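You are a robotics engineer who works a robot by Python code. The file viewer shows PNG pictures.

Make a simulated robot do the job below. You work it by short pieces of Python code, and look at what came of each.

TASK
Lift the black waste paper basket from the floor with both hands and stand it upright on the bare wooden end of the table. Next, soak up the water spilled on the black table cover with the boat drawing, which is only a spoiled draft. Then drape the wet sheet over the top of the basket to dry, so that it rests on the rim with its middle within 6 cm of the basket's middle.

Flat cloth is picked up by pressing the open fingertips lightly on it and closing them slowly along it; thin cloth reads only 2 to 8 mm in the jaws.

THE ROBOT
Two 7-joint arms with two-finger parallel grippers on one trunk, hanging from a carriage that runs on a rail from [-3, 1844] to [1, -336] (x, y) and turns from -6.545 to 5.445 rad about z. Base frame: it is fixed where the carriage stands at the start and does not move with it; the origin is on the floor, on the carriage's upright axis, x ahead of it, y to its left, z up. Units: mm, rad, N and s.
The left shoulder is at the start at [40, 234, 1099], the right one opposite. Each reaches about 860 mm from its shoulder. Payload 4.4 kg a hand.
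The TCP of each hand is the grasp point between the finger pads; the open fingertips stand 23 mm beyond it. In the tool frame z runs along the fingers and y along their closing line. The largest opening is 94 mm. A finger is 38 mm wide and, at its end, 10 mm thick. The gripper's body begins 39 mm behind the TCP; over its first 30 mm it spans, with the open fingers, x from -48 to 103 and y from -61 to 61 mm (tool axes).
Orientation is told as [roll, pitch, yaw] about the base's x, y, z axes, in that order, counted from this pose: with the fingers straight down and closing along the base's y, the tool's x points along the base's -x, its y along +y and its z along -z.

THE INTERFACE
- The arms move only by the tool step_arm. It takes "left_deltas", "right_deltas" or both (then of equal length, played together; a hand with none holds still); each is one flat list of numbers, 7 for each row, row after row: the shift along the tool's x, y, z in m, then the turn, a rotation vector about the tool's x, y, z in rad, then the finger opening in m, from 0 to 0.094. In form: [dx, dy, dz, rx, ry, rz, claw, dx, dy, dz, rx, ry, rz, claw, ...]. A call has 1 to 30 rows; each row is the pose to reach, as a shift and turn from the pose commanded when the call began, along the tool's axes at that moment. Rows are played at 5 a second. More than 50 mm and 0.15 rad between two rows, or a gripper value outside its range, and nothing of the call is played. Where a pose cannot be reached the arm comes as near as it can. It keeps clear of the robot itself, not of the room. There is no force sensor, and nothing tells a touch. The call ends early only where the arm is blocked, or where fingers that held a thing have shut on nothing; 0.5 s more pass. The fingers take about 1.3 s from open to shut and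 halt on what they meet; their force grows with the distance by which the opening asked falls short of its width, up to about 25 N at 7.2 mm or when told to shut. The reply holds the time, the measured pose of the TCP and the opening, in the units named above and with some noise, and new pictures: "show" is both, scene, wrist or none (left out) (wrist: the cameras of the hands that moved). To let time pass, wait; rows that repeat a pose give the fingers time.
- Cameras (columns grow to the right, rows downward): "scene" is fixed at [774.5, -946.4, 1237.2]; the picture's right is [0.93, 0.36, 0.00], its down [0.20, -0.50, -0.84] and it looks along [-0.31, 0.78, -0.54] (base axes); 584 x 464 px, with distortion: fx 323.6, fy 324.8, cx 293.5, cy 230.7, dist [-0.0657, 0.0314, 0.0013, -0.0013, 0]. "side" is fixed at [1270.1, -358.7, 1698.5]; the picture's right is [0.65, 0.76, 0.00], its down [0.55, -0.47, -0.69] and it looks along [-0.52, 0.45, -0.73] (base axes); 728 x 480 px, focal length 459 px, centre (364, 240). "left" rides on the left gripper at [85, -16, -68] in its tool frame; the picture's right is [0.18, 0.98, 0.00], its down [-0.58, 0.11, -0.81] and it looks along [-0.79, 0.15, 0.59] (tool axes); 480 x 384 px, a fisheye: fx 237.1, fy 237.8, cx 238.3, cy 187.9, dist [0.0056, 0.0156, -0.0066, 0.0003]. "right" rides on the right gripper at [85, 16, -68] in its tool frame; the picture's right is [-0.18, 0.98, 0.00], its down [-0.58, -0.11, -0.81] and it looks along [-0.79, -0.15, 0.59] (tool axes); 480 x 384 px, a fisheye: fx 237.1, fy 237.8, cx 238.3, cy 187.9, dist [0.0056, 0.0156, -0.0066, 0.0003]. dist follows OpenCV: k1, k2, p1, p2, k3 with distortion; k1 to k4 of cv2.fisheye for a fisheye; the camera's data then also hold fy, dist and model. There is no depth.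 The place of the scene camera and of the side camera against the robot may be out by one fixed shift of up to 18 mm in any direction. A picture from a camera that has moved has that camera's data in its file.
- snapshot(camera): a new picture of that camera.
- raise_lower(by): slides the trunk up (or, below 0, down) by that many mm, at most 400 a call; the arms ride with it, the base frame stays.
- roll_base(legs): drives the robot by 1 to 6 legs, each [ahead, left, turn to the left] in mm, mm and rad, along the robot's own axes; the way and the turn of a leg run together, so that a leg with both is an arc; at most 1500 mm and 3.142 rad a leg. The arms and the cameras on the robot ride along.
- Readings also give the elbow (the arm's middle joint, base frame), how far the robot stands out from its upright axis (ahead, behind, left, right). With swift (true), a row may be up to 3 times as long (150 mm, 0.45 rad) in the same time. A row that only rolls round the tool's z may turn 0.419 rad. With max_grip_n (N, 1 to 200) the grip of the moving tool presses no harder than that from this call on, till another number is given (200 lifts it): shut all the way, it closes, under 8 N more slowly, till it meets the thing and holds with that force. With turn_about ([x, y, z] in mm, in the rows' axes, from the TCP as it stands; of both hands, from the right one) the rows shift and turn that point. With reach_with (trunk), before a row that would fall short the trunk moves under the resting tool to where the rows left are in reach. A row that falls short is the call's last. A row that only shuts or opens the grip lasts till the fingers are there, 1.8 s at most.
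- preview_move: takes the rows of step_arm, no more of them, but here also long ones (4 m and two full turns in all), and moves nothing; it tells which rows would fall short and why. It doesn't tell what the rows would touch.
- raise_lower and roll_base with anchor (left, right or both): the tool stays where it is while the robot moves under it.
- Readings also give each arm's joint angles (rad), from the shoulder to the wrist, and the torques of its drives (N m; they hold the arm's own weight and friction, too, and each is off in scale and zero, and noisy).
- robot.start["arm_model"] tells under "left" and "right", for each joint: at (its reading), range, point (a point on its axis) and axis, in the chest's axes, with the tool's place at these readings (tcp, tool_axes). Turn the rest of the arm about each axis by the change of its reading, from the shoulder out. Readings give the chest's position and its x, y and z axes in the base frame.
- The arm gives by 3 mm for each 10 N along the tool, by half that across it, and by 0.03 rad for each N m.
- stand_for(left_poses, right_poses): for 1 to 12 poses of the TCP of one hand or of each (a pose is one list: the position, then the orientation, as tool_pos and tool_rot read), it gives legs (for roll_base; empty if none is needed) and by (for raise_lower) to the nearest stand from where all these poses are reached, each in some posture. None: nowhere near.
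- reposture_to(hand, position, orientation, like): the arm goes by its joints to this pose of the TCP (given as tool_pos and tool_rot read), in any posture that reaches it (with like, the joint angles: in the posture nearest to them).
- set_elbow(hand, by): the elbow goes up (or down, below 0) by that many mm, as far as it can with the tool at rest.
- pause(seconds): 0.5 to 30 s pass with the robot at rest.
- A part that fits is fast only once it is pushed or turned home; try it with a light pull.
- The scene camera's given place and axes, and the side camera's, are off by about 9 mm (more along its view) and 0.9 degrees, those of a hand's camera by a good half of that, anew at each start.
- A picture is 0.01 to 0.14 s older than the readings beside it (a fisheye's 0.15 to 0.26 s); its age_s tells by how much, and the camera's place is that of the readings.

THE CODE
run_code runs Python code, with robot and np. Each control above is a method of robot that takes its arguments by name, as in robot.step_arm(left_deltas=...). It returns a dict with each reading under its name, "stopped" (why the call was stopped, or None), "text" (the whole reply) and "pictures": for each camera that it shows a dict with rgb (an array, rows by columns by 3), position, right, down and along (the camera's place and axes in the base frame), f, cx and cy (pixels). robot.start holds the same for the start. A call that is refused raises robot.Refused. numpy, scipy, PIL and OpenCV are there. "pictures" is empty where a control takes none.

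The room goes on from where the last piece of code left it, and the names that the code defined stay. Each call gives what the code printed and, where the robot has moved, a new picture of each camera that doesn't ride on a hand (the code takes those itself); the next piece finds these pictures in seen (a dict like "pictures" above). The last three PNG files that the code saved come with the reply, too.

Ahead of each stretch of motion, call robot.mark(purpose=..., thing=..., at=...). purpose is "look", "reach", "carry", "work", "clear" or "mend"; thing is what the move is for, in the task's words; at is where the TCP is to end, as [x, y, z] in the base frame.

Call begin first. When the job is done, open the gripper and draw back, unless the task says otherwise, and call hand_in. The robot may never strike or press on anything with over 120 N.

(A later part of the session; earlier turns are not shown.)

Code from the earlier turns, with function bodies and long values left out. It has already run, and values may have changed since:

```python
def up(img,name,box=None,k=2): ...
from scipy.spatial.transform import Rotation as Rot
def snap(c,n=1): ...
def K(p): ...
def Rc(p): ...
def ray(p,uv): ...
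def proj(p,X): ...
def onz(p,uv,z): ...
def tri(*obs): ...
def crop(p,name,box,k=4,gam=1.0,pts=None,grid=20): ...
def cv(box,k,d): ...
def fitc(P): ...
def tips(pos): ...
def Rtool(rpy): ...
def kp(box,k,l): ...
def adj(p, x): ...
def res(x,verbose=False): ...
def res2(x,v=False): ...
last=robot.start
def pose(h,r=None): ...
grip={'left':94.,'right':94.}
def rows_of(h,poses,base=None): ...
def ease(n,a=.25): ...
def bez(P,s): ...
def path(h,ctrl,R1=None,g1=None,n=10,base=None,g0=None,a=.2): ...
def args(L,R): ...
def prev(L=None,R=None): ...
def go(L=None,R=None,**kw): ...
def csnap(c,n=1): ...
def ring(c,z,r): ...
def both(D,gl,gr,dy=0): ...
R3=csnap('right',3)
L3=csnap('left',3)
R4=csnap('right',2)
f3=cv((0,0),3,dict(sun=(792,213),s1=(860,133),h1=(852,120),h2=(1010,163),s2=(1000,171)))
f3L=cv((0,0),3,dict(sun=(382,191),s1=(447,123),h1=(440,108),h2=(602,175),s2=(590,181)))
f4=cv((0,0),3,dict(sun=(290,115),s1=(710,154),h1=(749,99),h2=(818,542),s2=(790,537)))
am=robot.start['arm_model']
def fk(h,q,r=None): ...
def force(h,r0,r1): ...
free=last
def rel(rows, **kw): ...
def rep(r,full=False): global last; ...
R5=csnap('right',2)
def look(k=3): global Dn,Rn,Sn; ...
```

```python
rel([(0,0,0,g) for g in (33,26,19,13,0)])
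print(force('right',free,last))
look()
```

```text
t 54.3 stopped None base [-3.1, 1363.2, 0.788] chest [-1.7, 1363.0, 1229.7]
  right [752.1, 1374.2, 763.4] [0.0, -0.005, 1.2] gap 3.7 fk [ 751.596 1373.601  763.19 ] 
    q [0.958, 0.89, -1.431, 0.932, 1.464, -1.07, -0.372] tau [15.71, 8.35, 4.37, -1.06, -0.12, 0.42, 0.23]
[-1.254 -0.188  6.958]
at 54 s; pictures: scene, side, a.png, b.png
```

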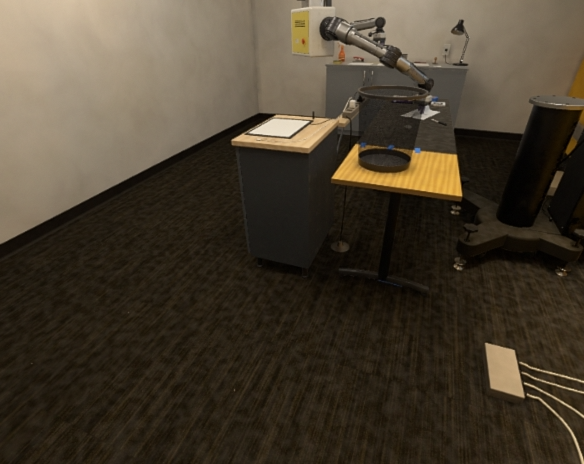

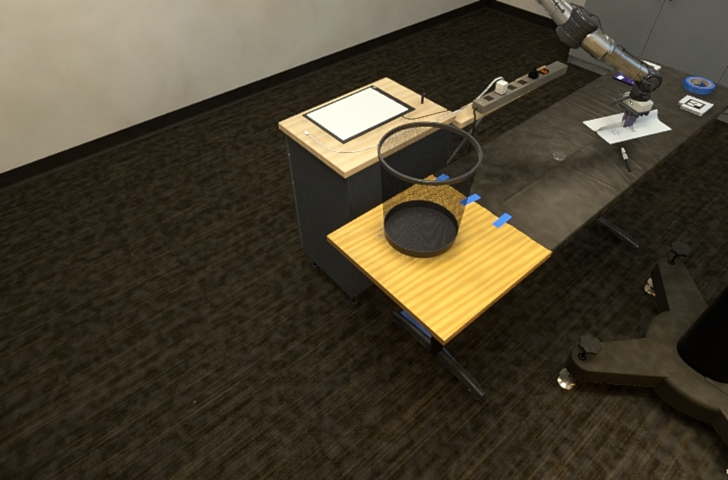

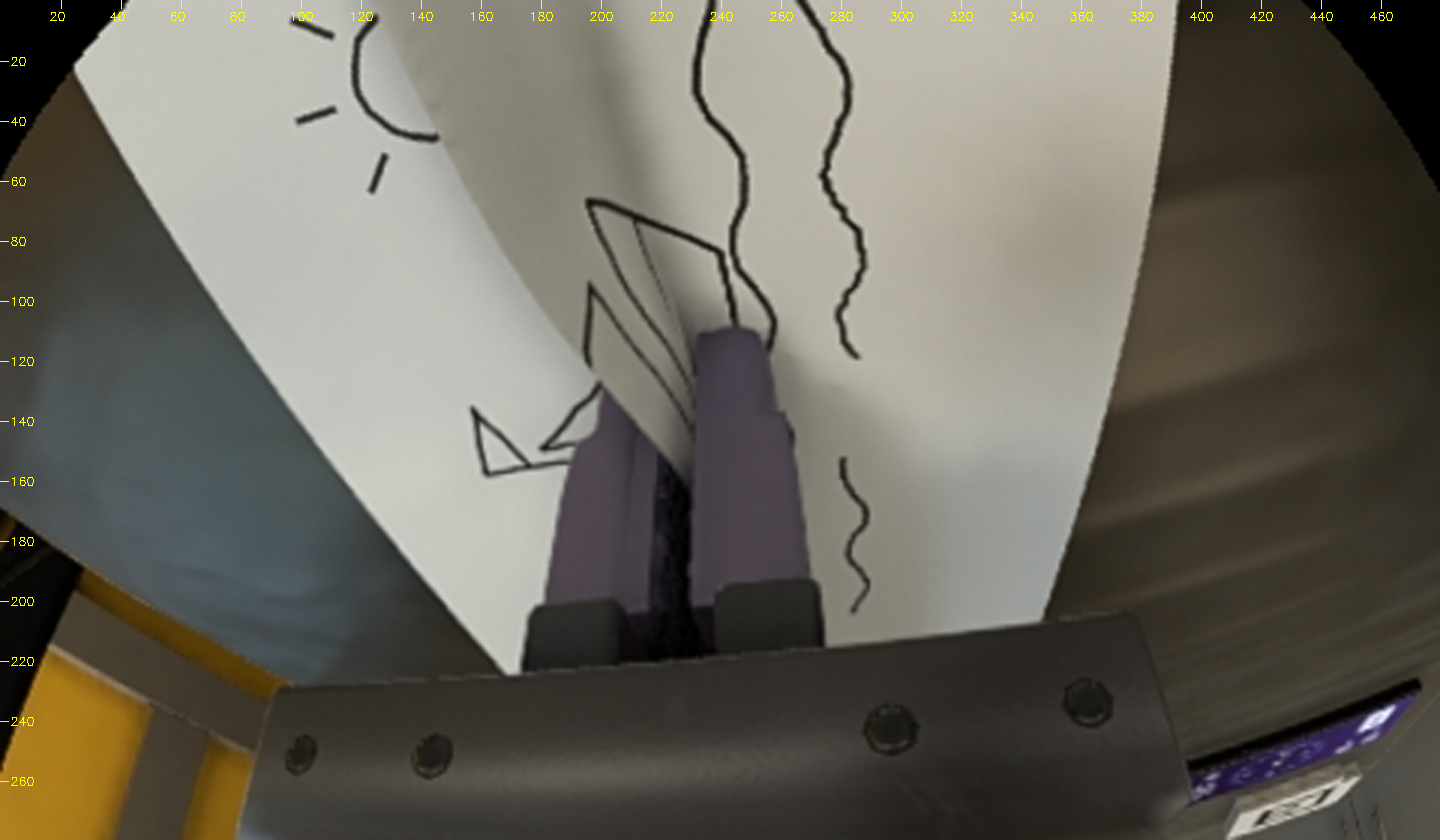

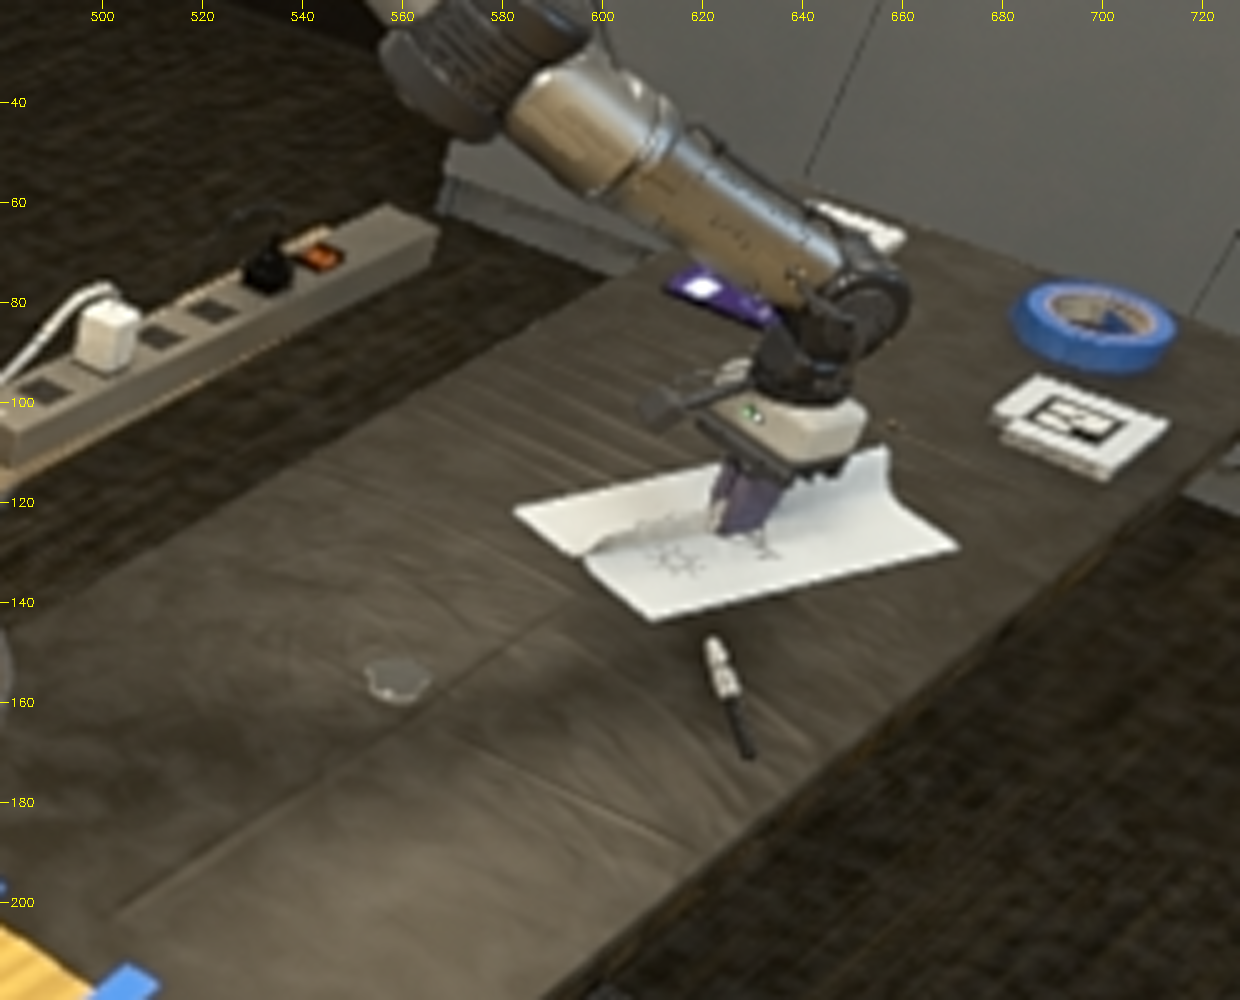

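```python
robot.mark(purpose='carry',thing='boat drawing',at=[697,1014,763])
D=bez([[0,0,0],[0,0,35],[-25,-55,50],[-60,-135,50]],ease(8))
rel([(*d,0) for d in D])
look(); crop(Sn,'c.png',(370,70,470,150),10,.7)
```

```text
t 56.2 stopped None base [-3.1, 1363.2, 0.788] chest [-1.7, 1363.4, 1231.4]
  right [690.4, 1240.7, 810.6] [0.0, -0.004, 1.2] gap 2.0 fk [ 690.415 1239.169  810.125] 
    q [0.86, 1.333, -1.459, 1.473, 1.45, -0.977, -0.248] tau [12.35, 12.02, 7.32, -1.12, -0.04, 0.23, 0.24]
at 56 s; pictures: scene, side, a.png, b.png, c.png
```

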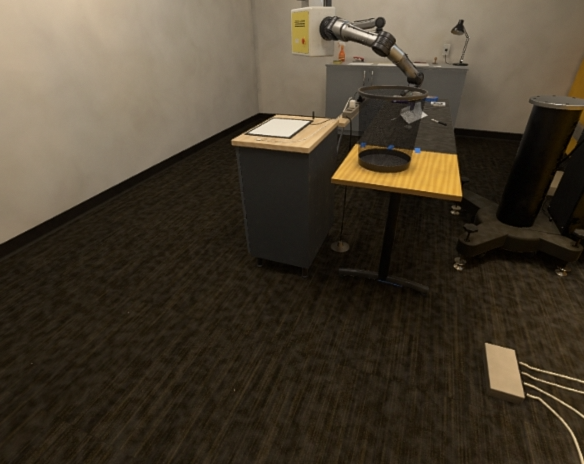

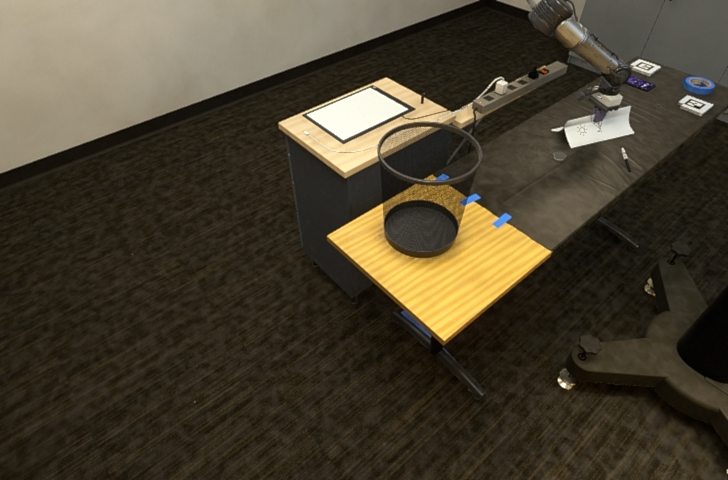

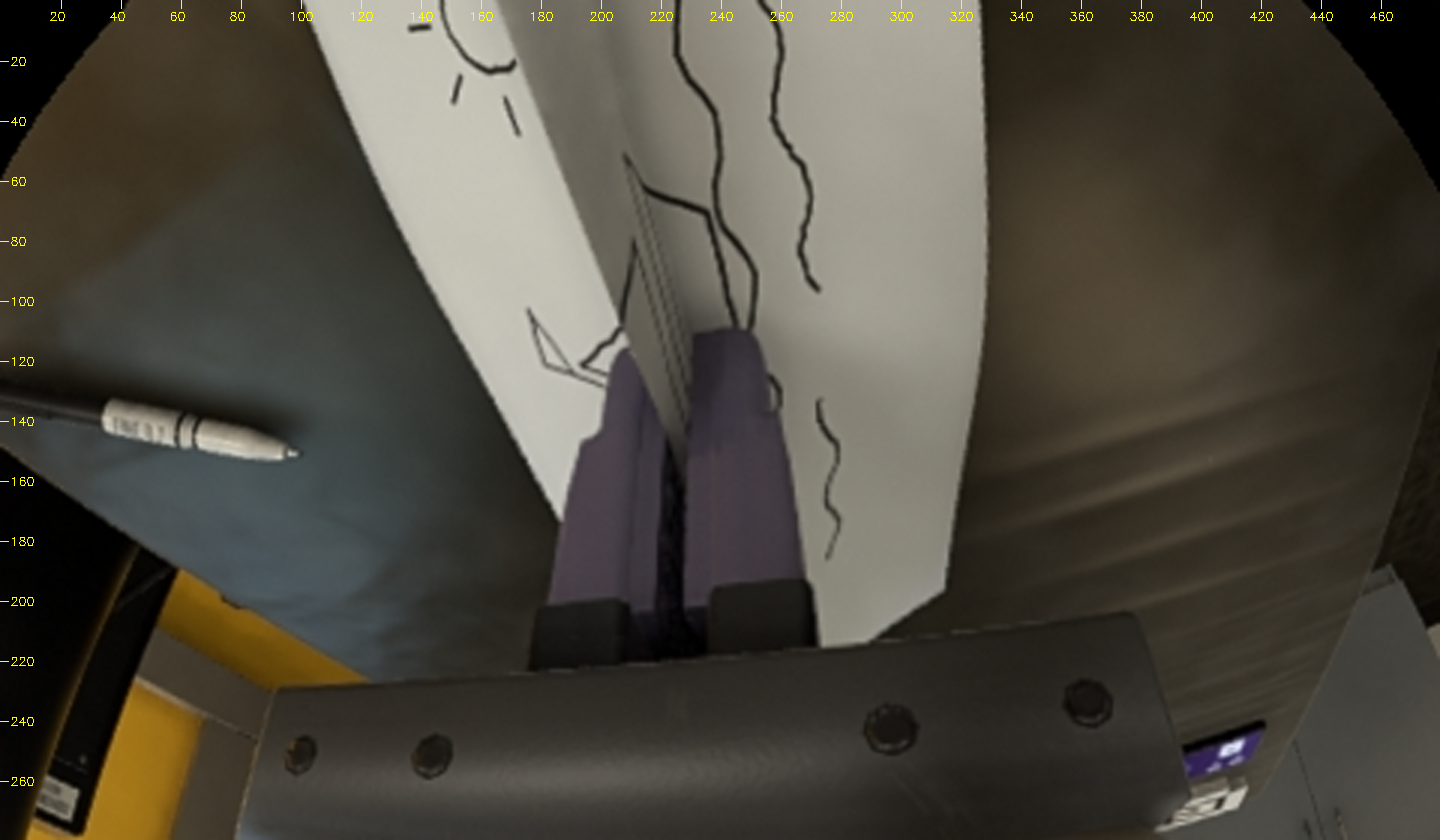

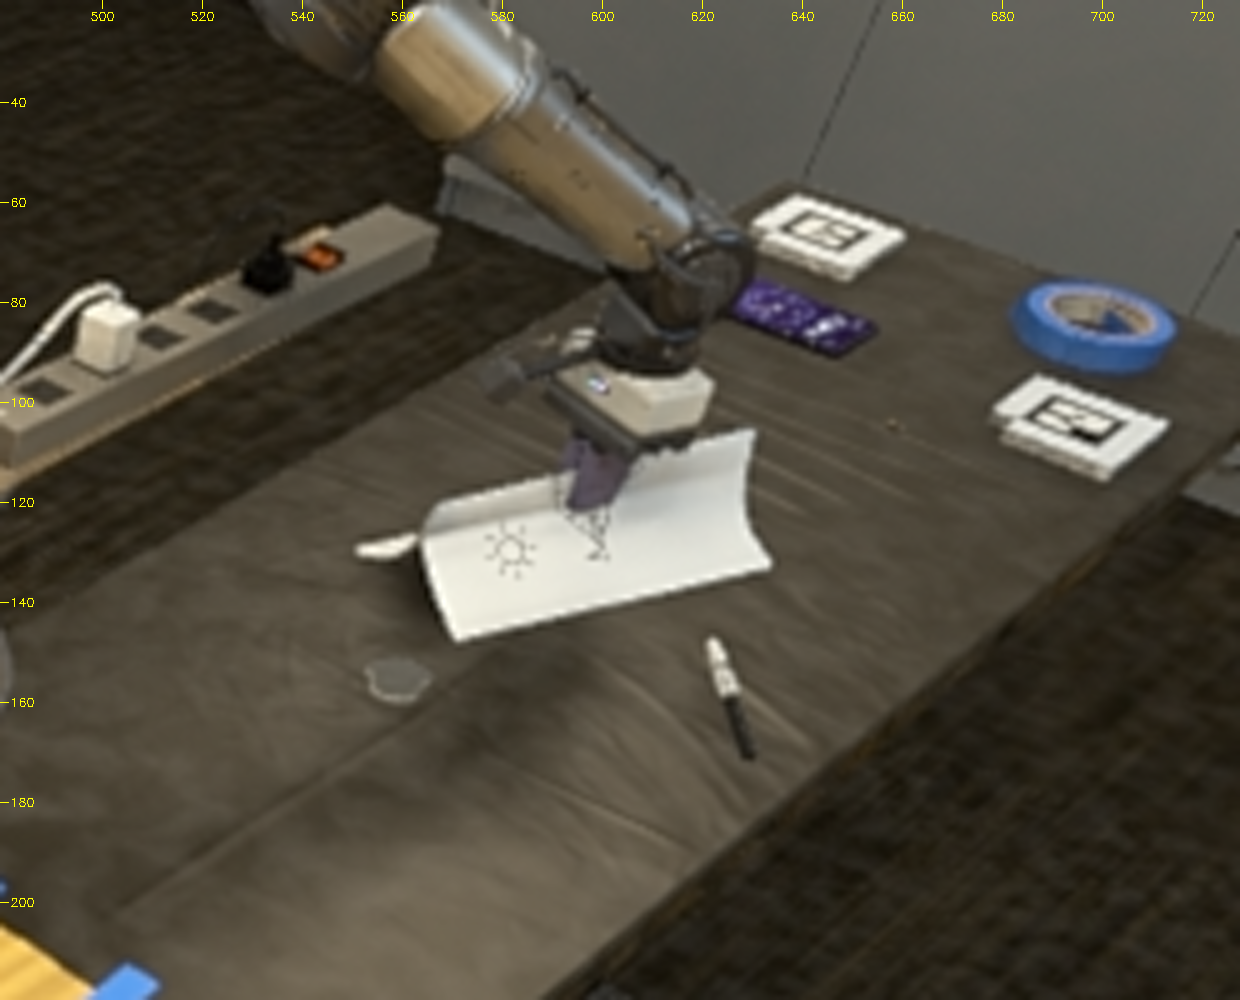

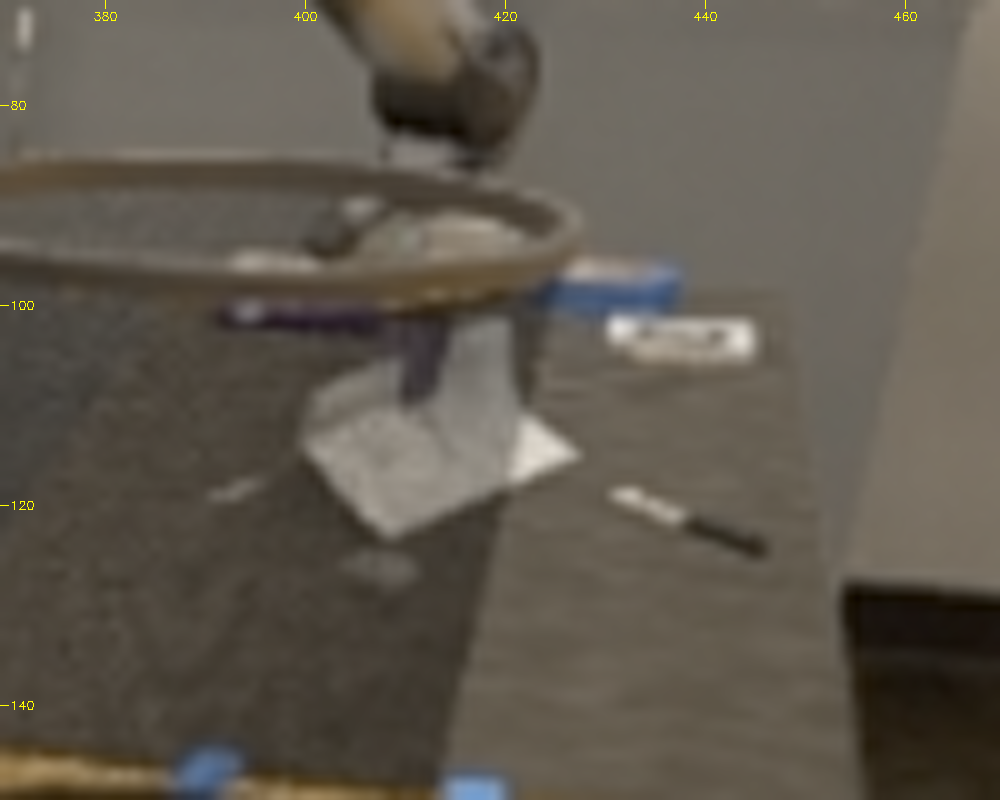

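```python
p0=pose('right')[0]
D=bez([p0,[662,1150,825],[692,1014,835],[692,1014,790],[692,1014,772]],ease(12))-p0
rows=[(*d,0) for d in D]+[(*(np.array([692,1014,z])-p0),0) for z in (767,763)]
rel(rows)
look(); crop(Sn,'c.png',(370,70,470,150),10,.7)
```

```text
t 59.3 stopped None base [-3.1, 1363.2, 0.788] chest [-1.7, 1363.6, 1231.4]
  right [690.9, 1012.7, 766.0] [0.0, -0.004, 1.2] gap 2.0 fk [ 691.381 1012.47   765.22 ] 
    q [0.586, 1.475, -1.571, 1.148, 2.023, -0.661, -0.965] tau [7.5, 19.18, 4.31, -4.29, -0.19, 0.3, 0.3]
at 59 s; pictures: scene, side, a.png, b.png, c.png
```

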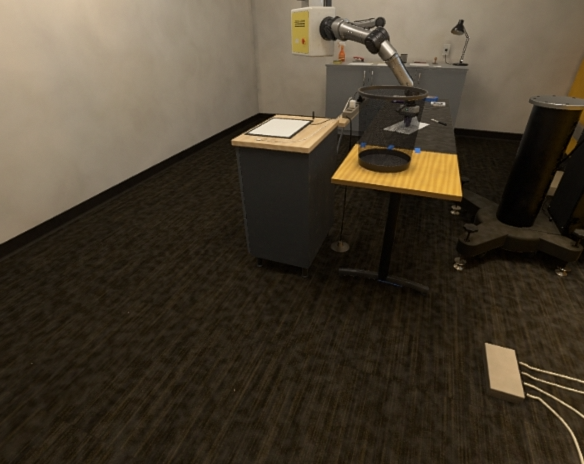

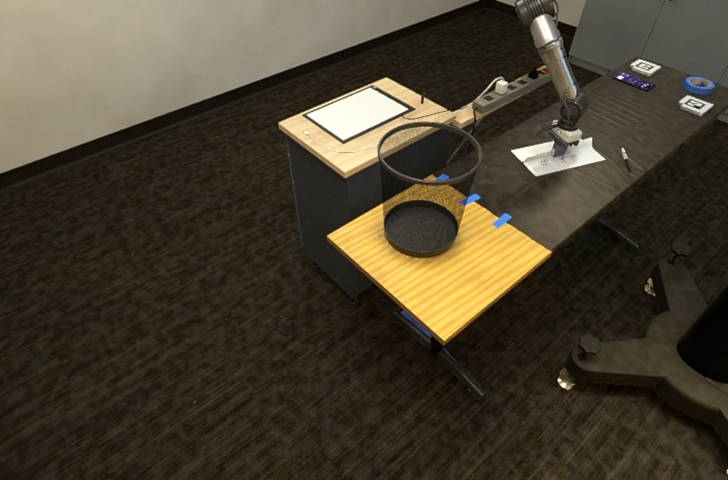

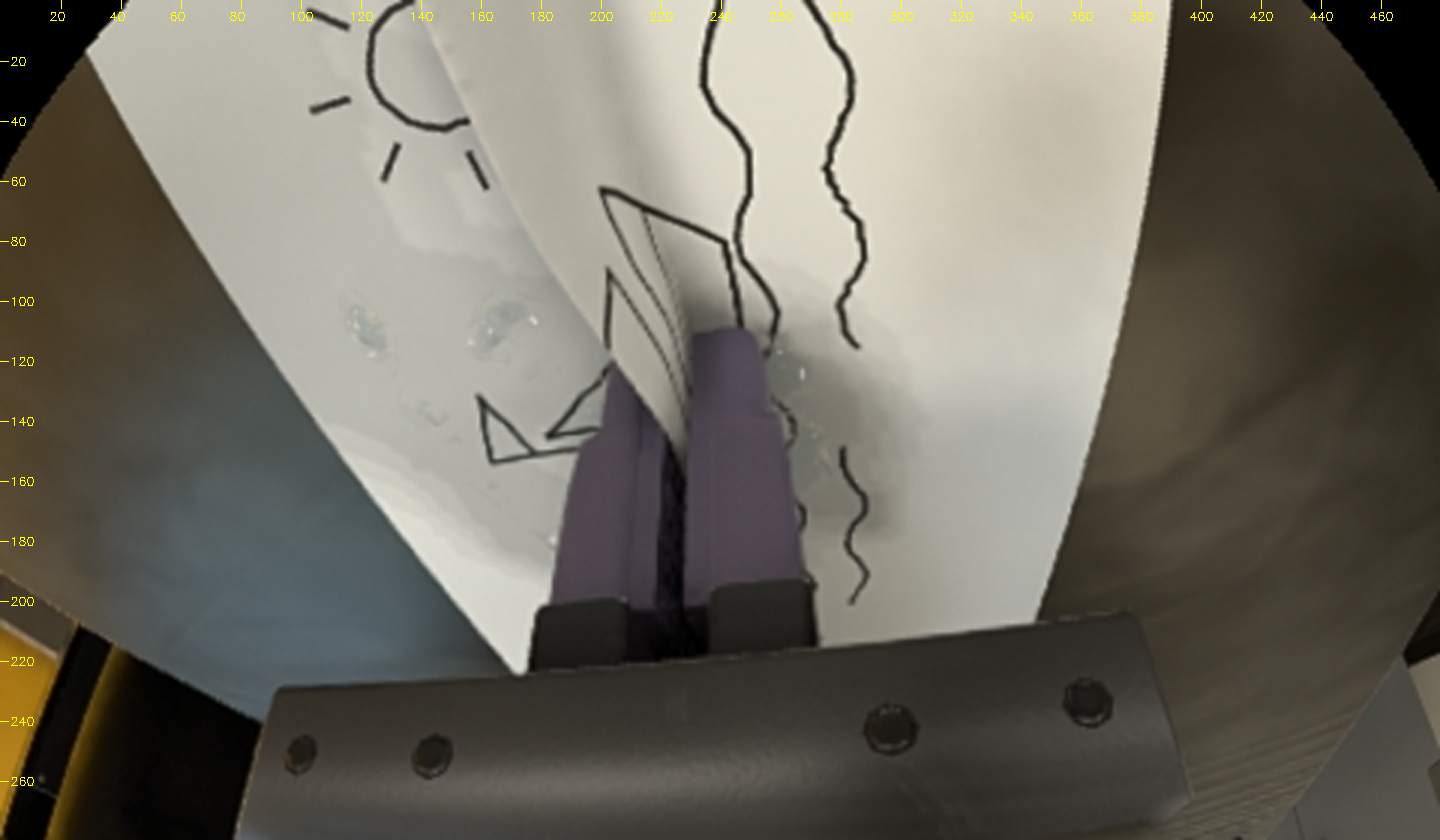

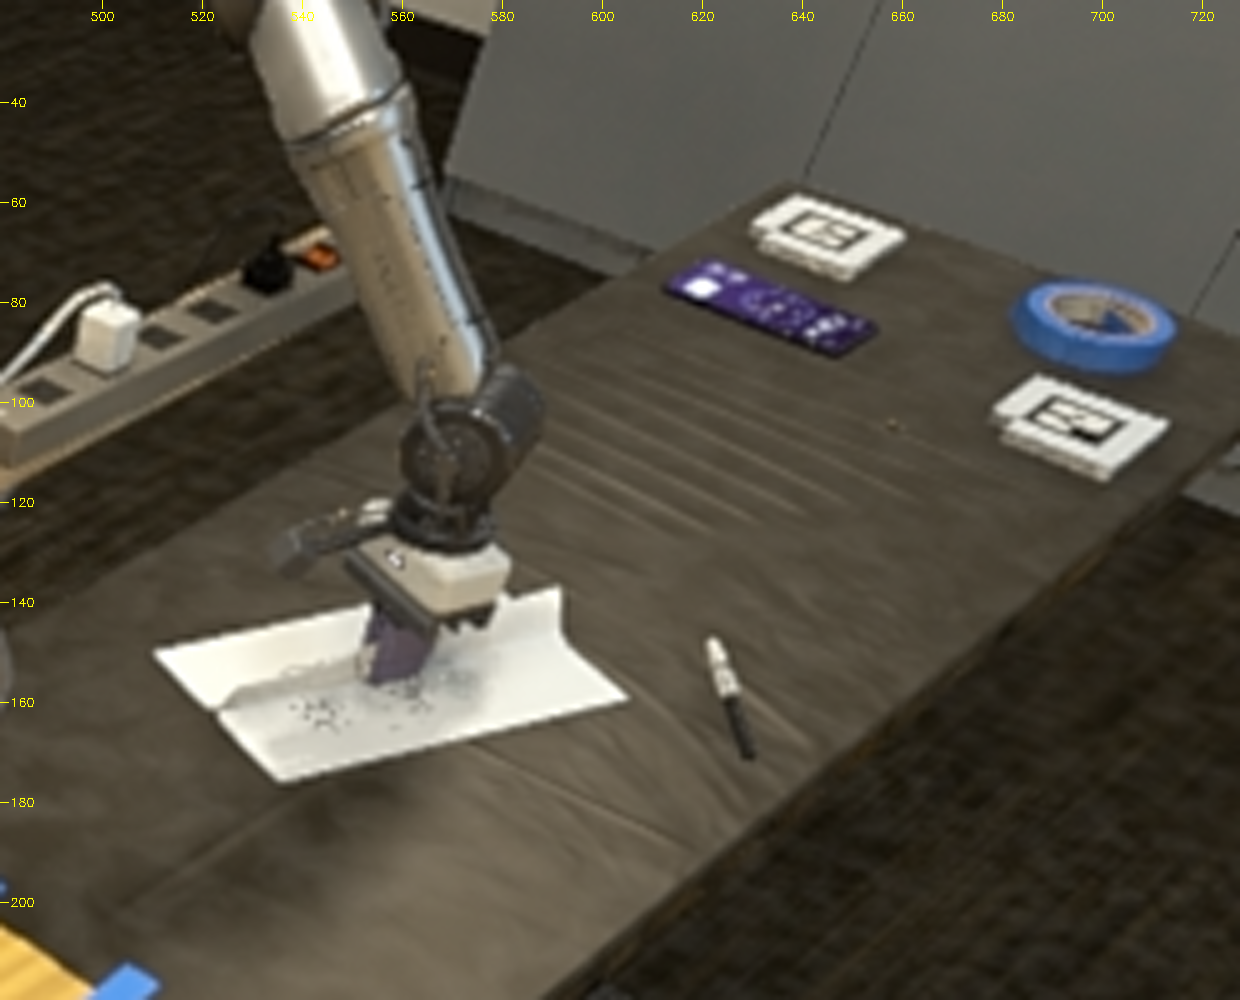

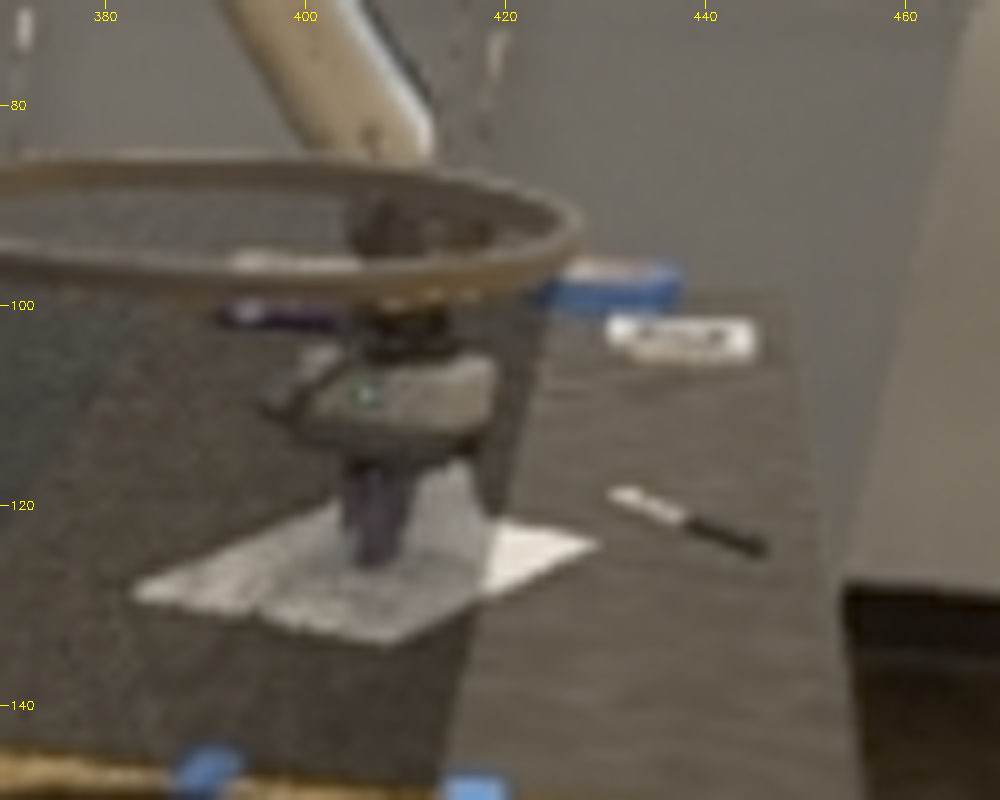

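```python
robot.mark(purpose='work',thing='water spilled on the black table cover',at=[692,1014,764])
print(onz(Rn,np.array([(365,325),(500,325),(430,412),(550,540),(790,370),(815,460)])/3-.5,742))
rep(robot.pause(seconds=4))
look()
```

```text
[[ 728.707  963.372  742.   ]
 [ 709.514  978.234  742.   ]
 [ 734.165  984.294  742.   ]
 [ 740.512 1025.722  742.   ]
 [ 674.494 1012.462  742.   ]
 [ 680.442 1034.309  742.   ]]
t 63.3 stopped None base [-3.1, 1363.2, 0.788] chest [-1.7, 1363.5, 1231.4]
  right [691.0, 1012.8, 766.2] [0.0, -0.004, 1.2] gap 2.0 fk [ 692.087 1012.835  765.625] 
    q [0.588, 1.475, -1.571, 1.148, 2.021, -0.661, -0.965] tau [7.19, 18.84, 4.43, -4.19, -0.1, 0.3, 0.27]
at 63 s; pictures: scene, side, a.png, b.png
```

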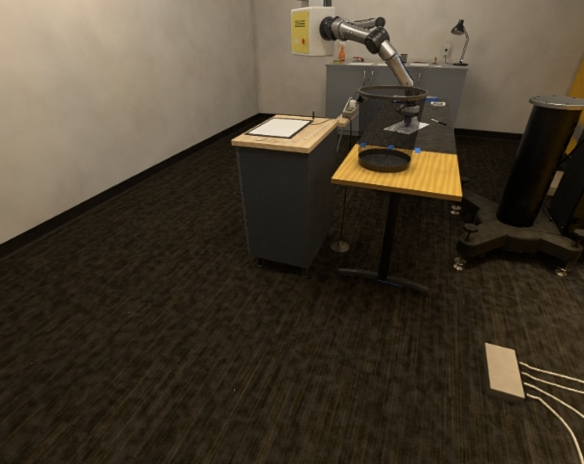

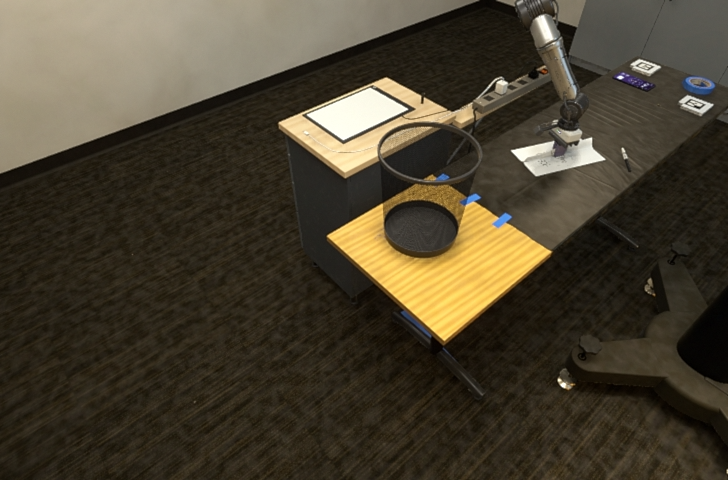

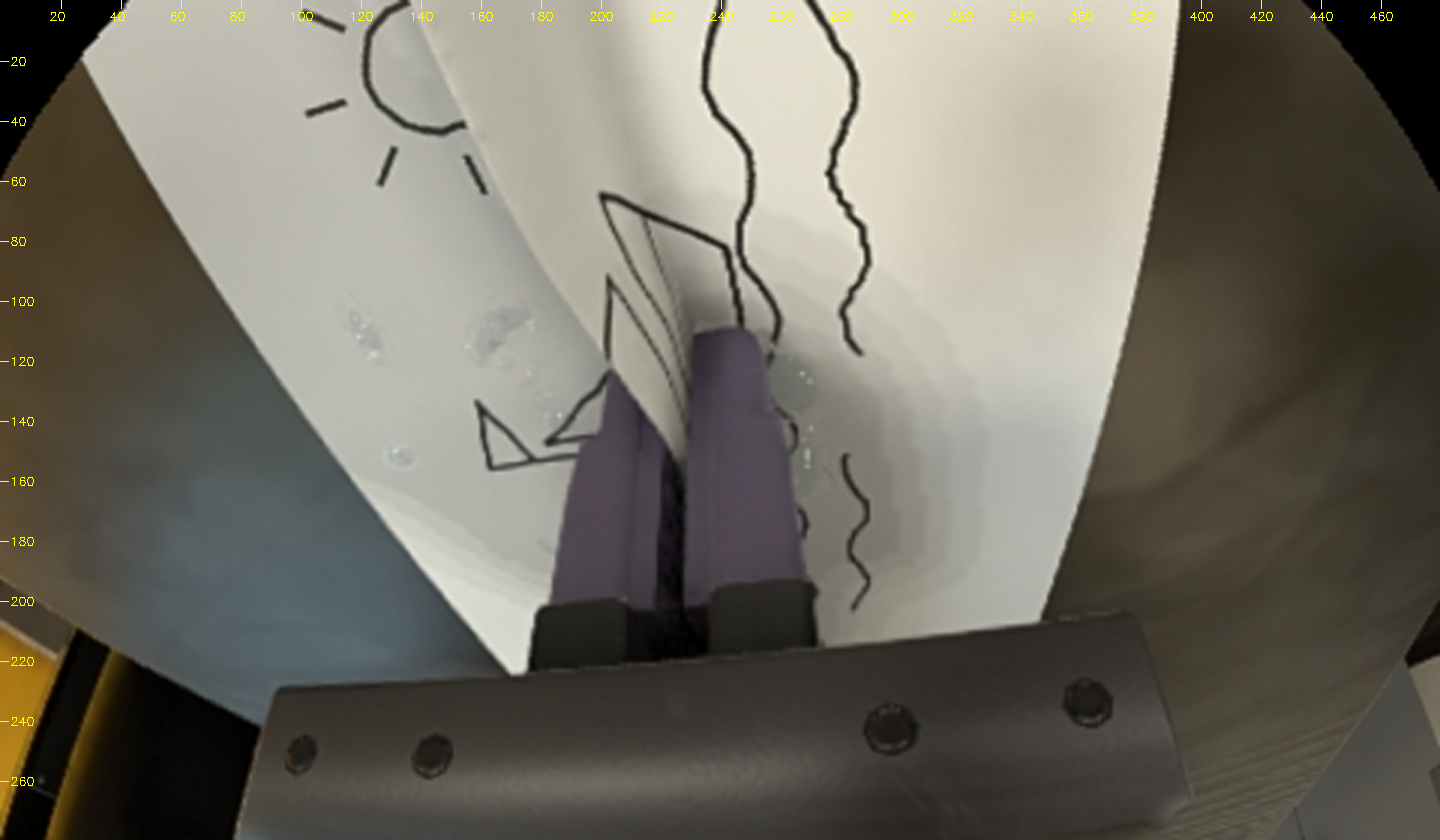

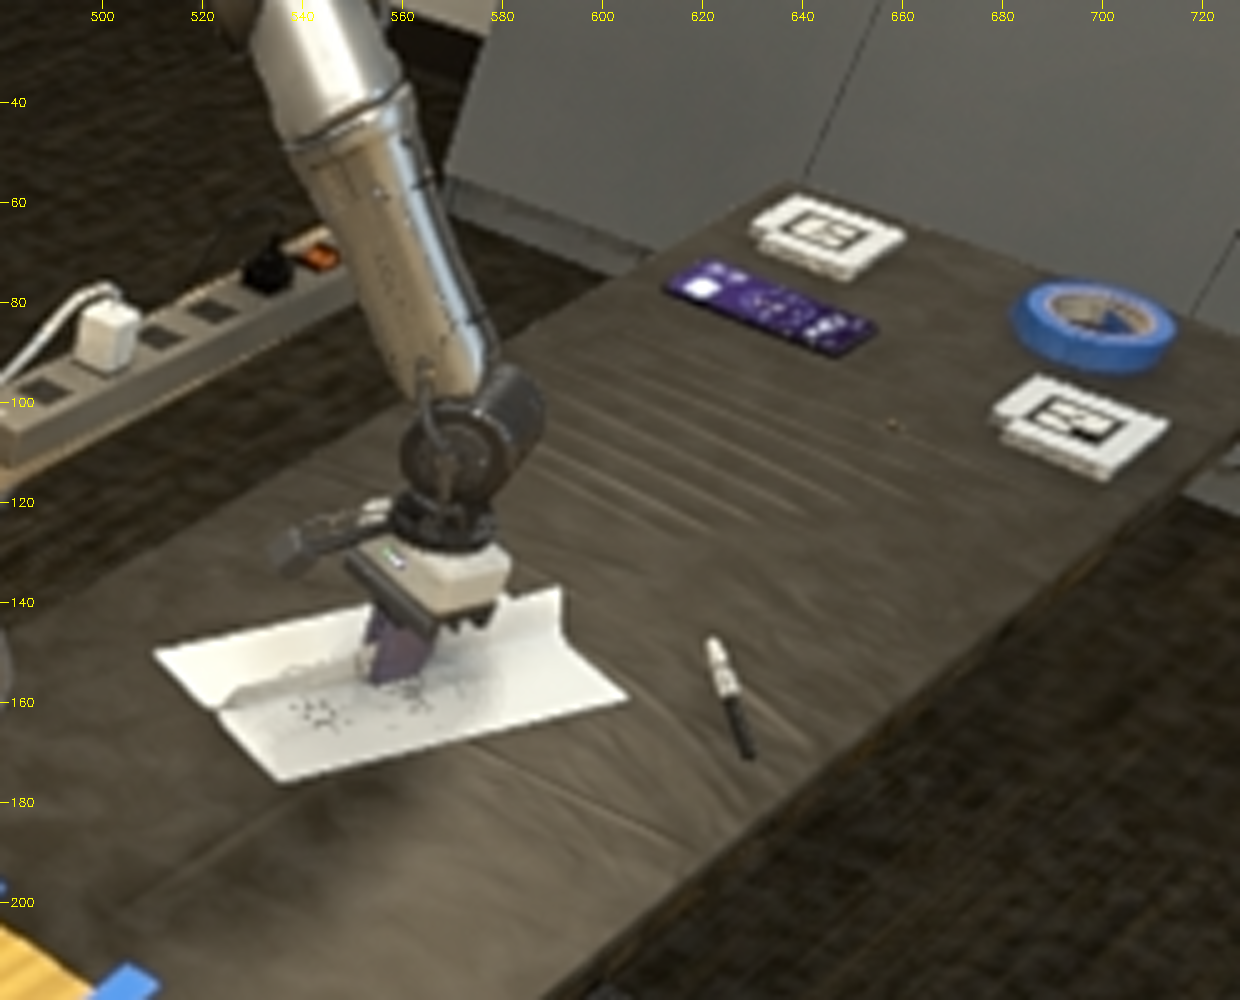

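```python
ea=np.array([np.cos(1.2),np.sin(1.2),0]); el=np.array([np.sin(1.2),-np.cos(1.2),0])
tg=-85*ea+20*el
robot.mark(purpose='work',thing='water spilled on the black table cover',at=[float(v) for v in pose('right')[0]+tg])
D=bez([[0,0,0],-25*ea+20*el,tg],ease(14)); D[:,2]=-1
rel([(*d,0) for d in D])
look()
```

```text
t 66.5 stopped None base [-3.1, 1363.2, 0.788] chest [-1.7, 1363.6, 1231.3]
  right [678.6, 926.6, 763.7] [0.0, -0.004, 1.201] gap 2.0 fk [679.214 926.323 765.165] 
    q [0.401, 1.487, -1.56, 0.979, 2.412, -0.641, -1.363] tau [4.83, 21.5, 2.64, -5.93, -0.09, 0.26, 0.24]
at 66 s; pictures: scene, side, a.png, b.png
```

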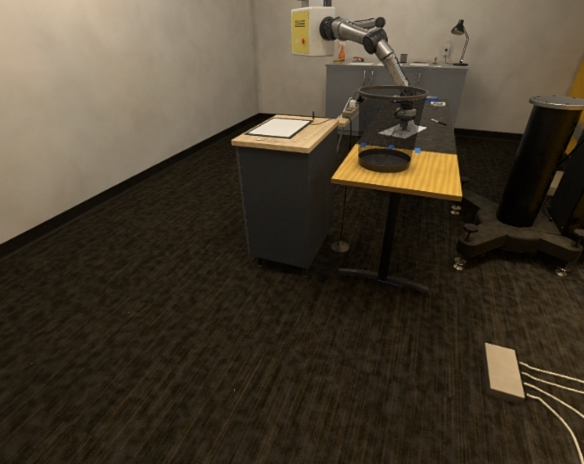

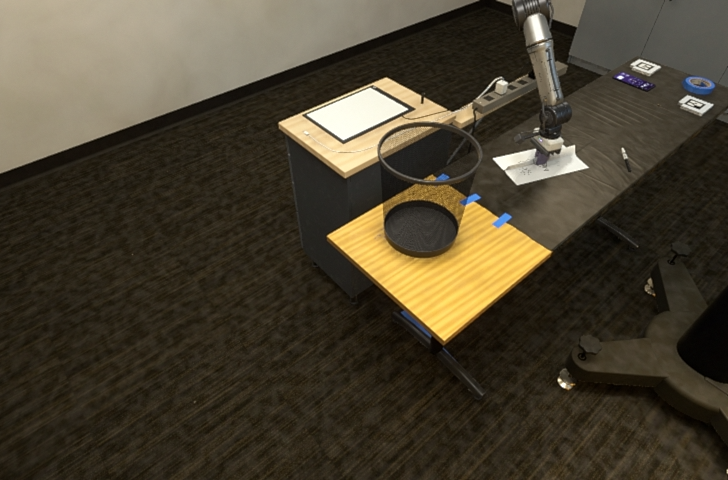

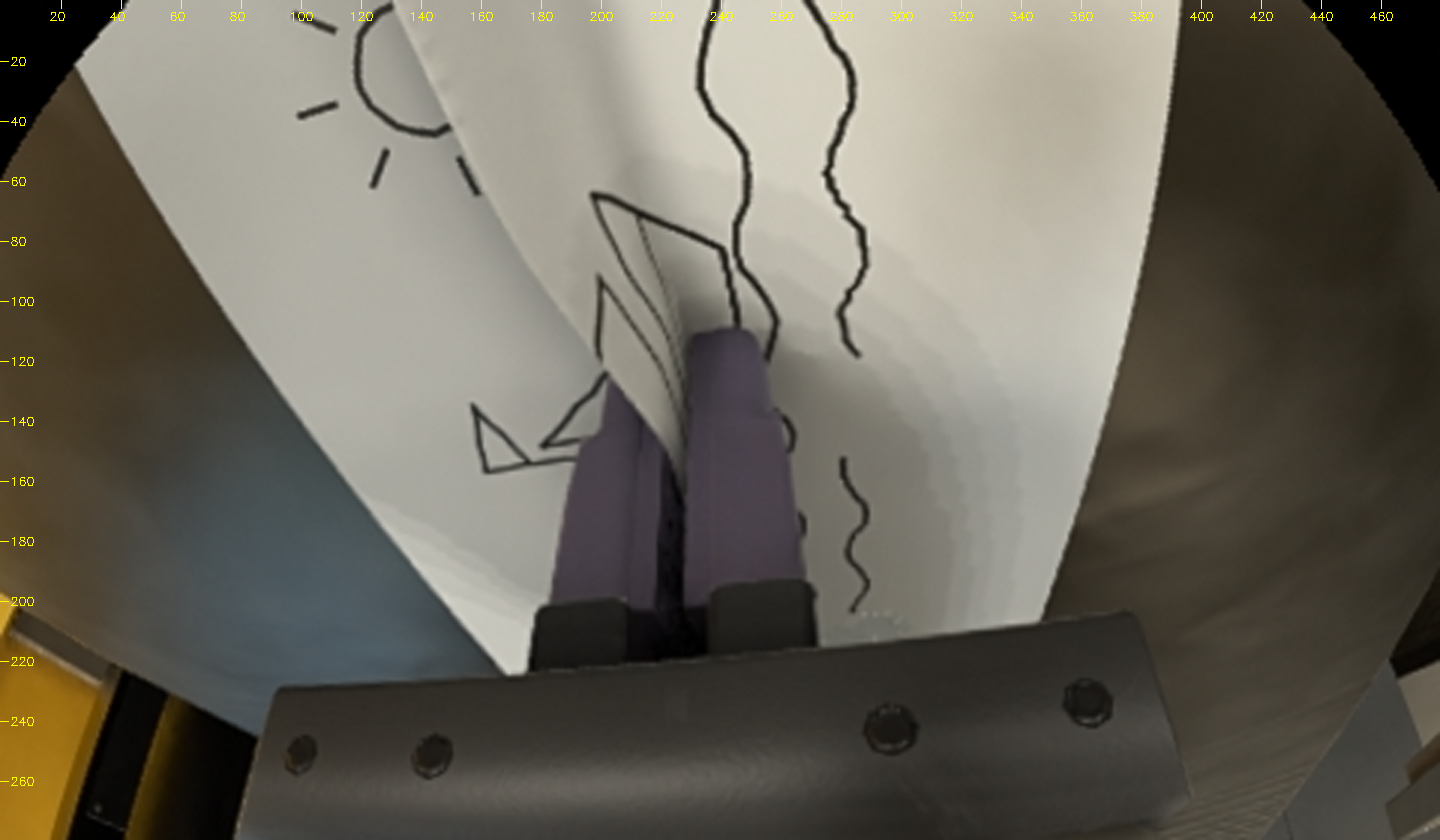

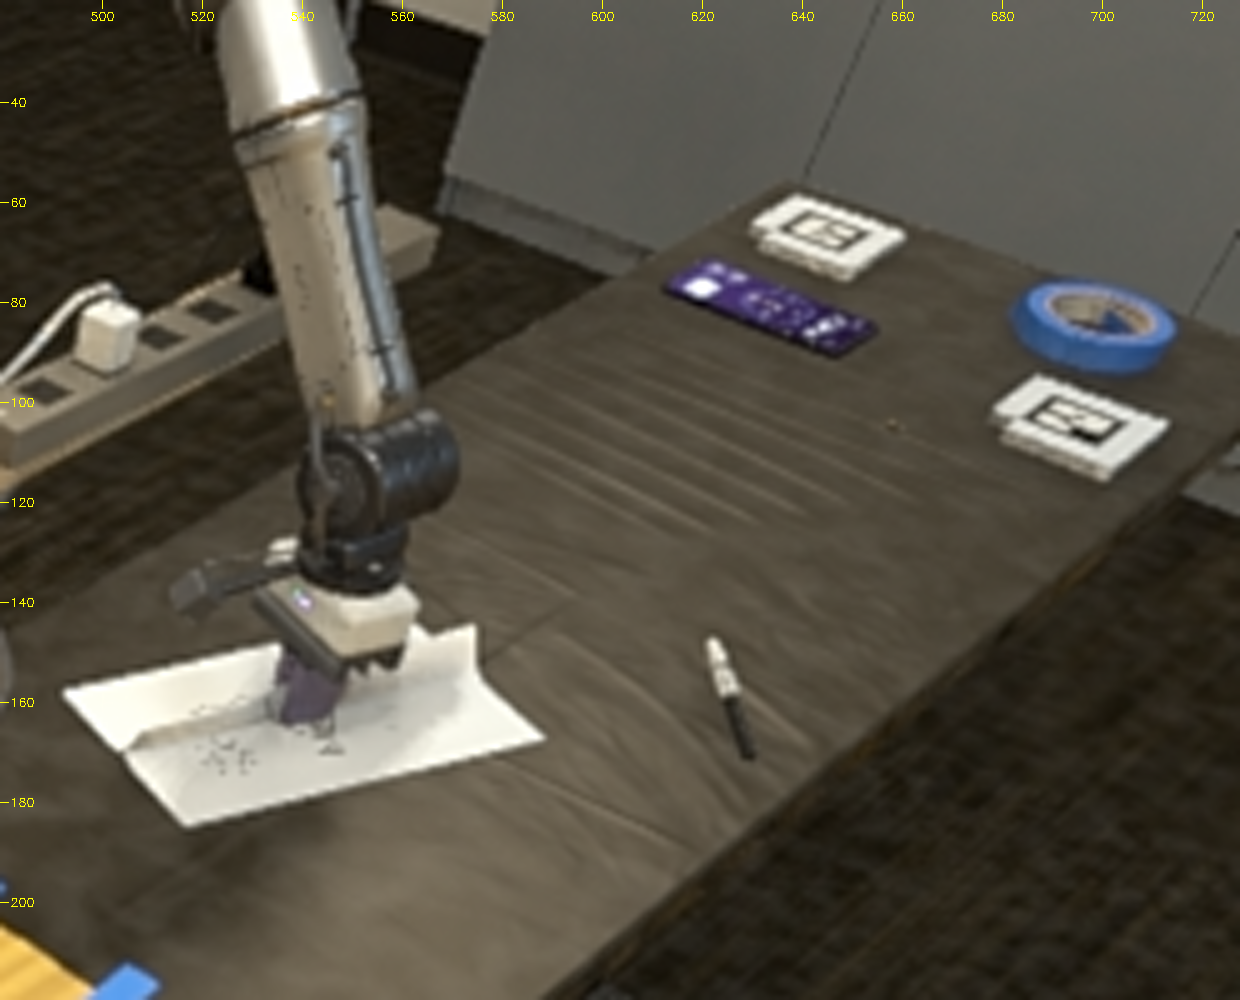

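```python
print(onz(Rn,np.array([(870,615),(905,625),(835,635)])/3-.5,742))
tg=165*ea+35*el
robot.mark(purpose='work',thing='water spilled on the black table cover',at=[float(v) for v in pose('right')[0]+tg])
D=bez([[0,0,0],35*el,10*ea+35*el,tg],ease(30,.1)); D[:,2]=-.7
rel([(*d,0) for d in D])
look()
```

```text
[[ 678.429 1005.775  742.   ]
 [ 672.252 1015.662  742.   ]
 [ 690.078 1009.982  742.   ]]
t 72.6 stopped None base [-3.1, 1363.2, 0.788] chest [-1.4, 1363.0, 1231.4]
  right [772.9, 1065.9, 764.1] [-0.003, 0.003, 1.198] gap 2.0 fk [ 772.674 1066.781  764.633] 
    q [0.737, 1.236, -1.503, 0.756, 1.974, -0.895, -1.045] tau [11.21, 13.52, 4.2, -3.12, 0.14, 0.46, 0.28]
at 73 s; pictures: scene, side, a.png, b.png
```

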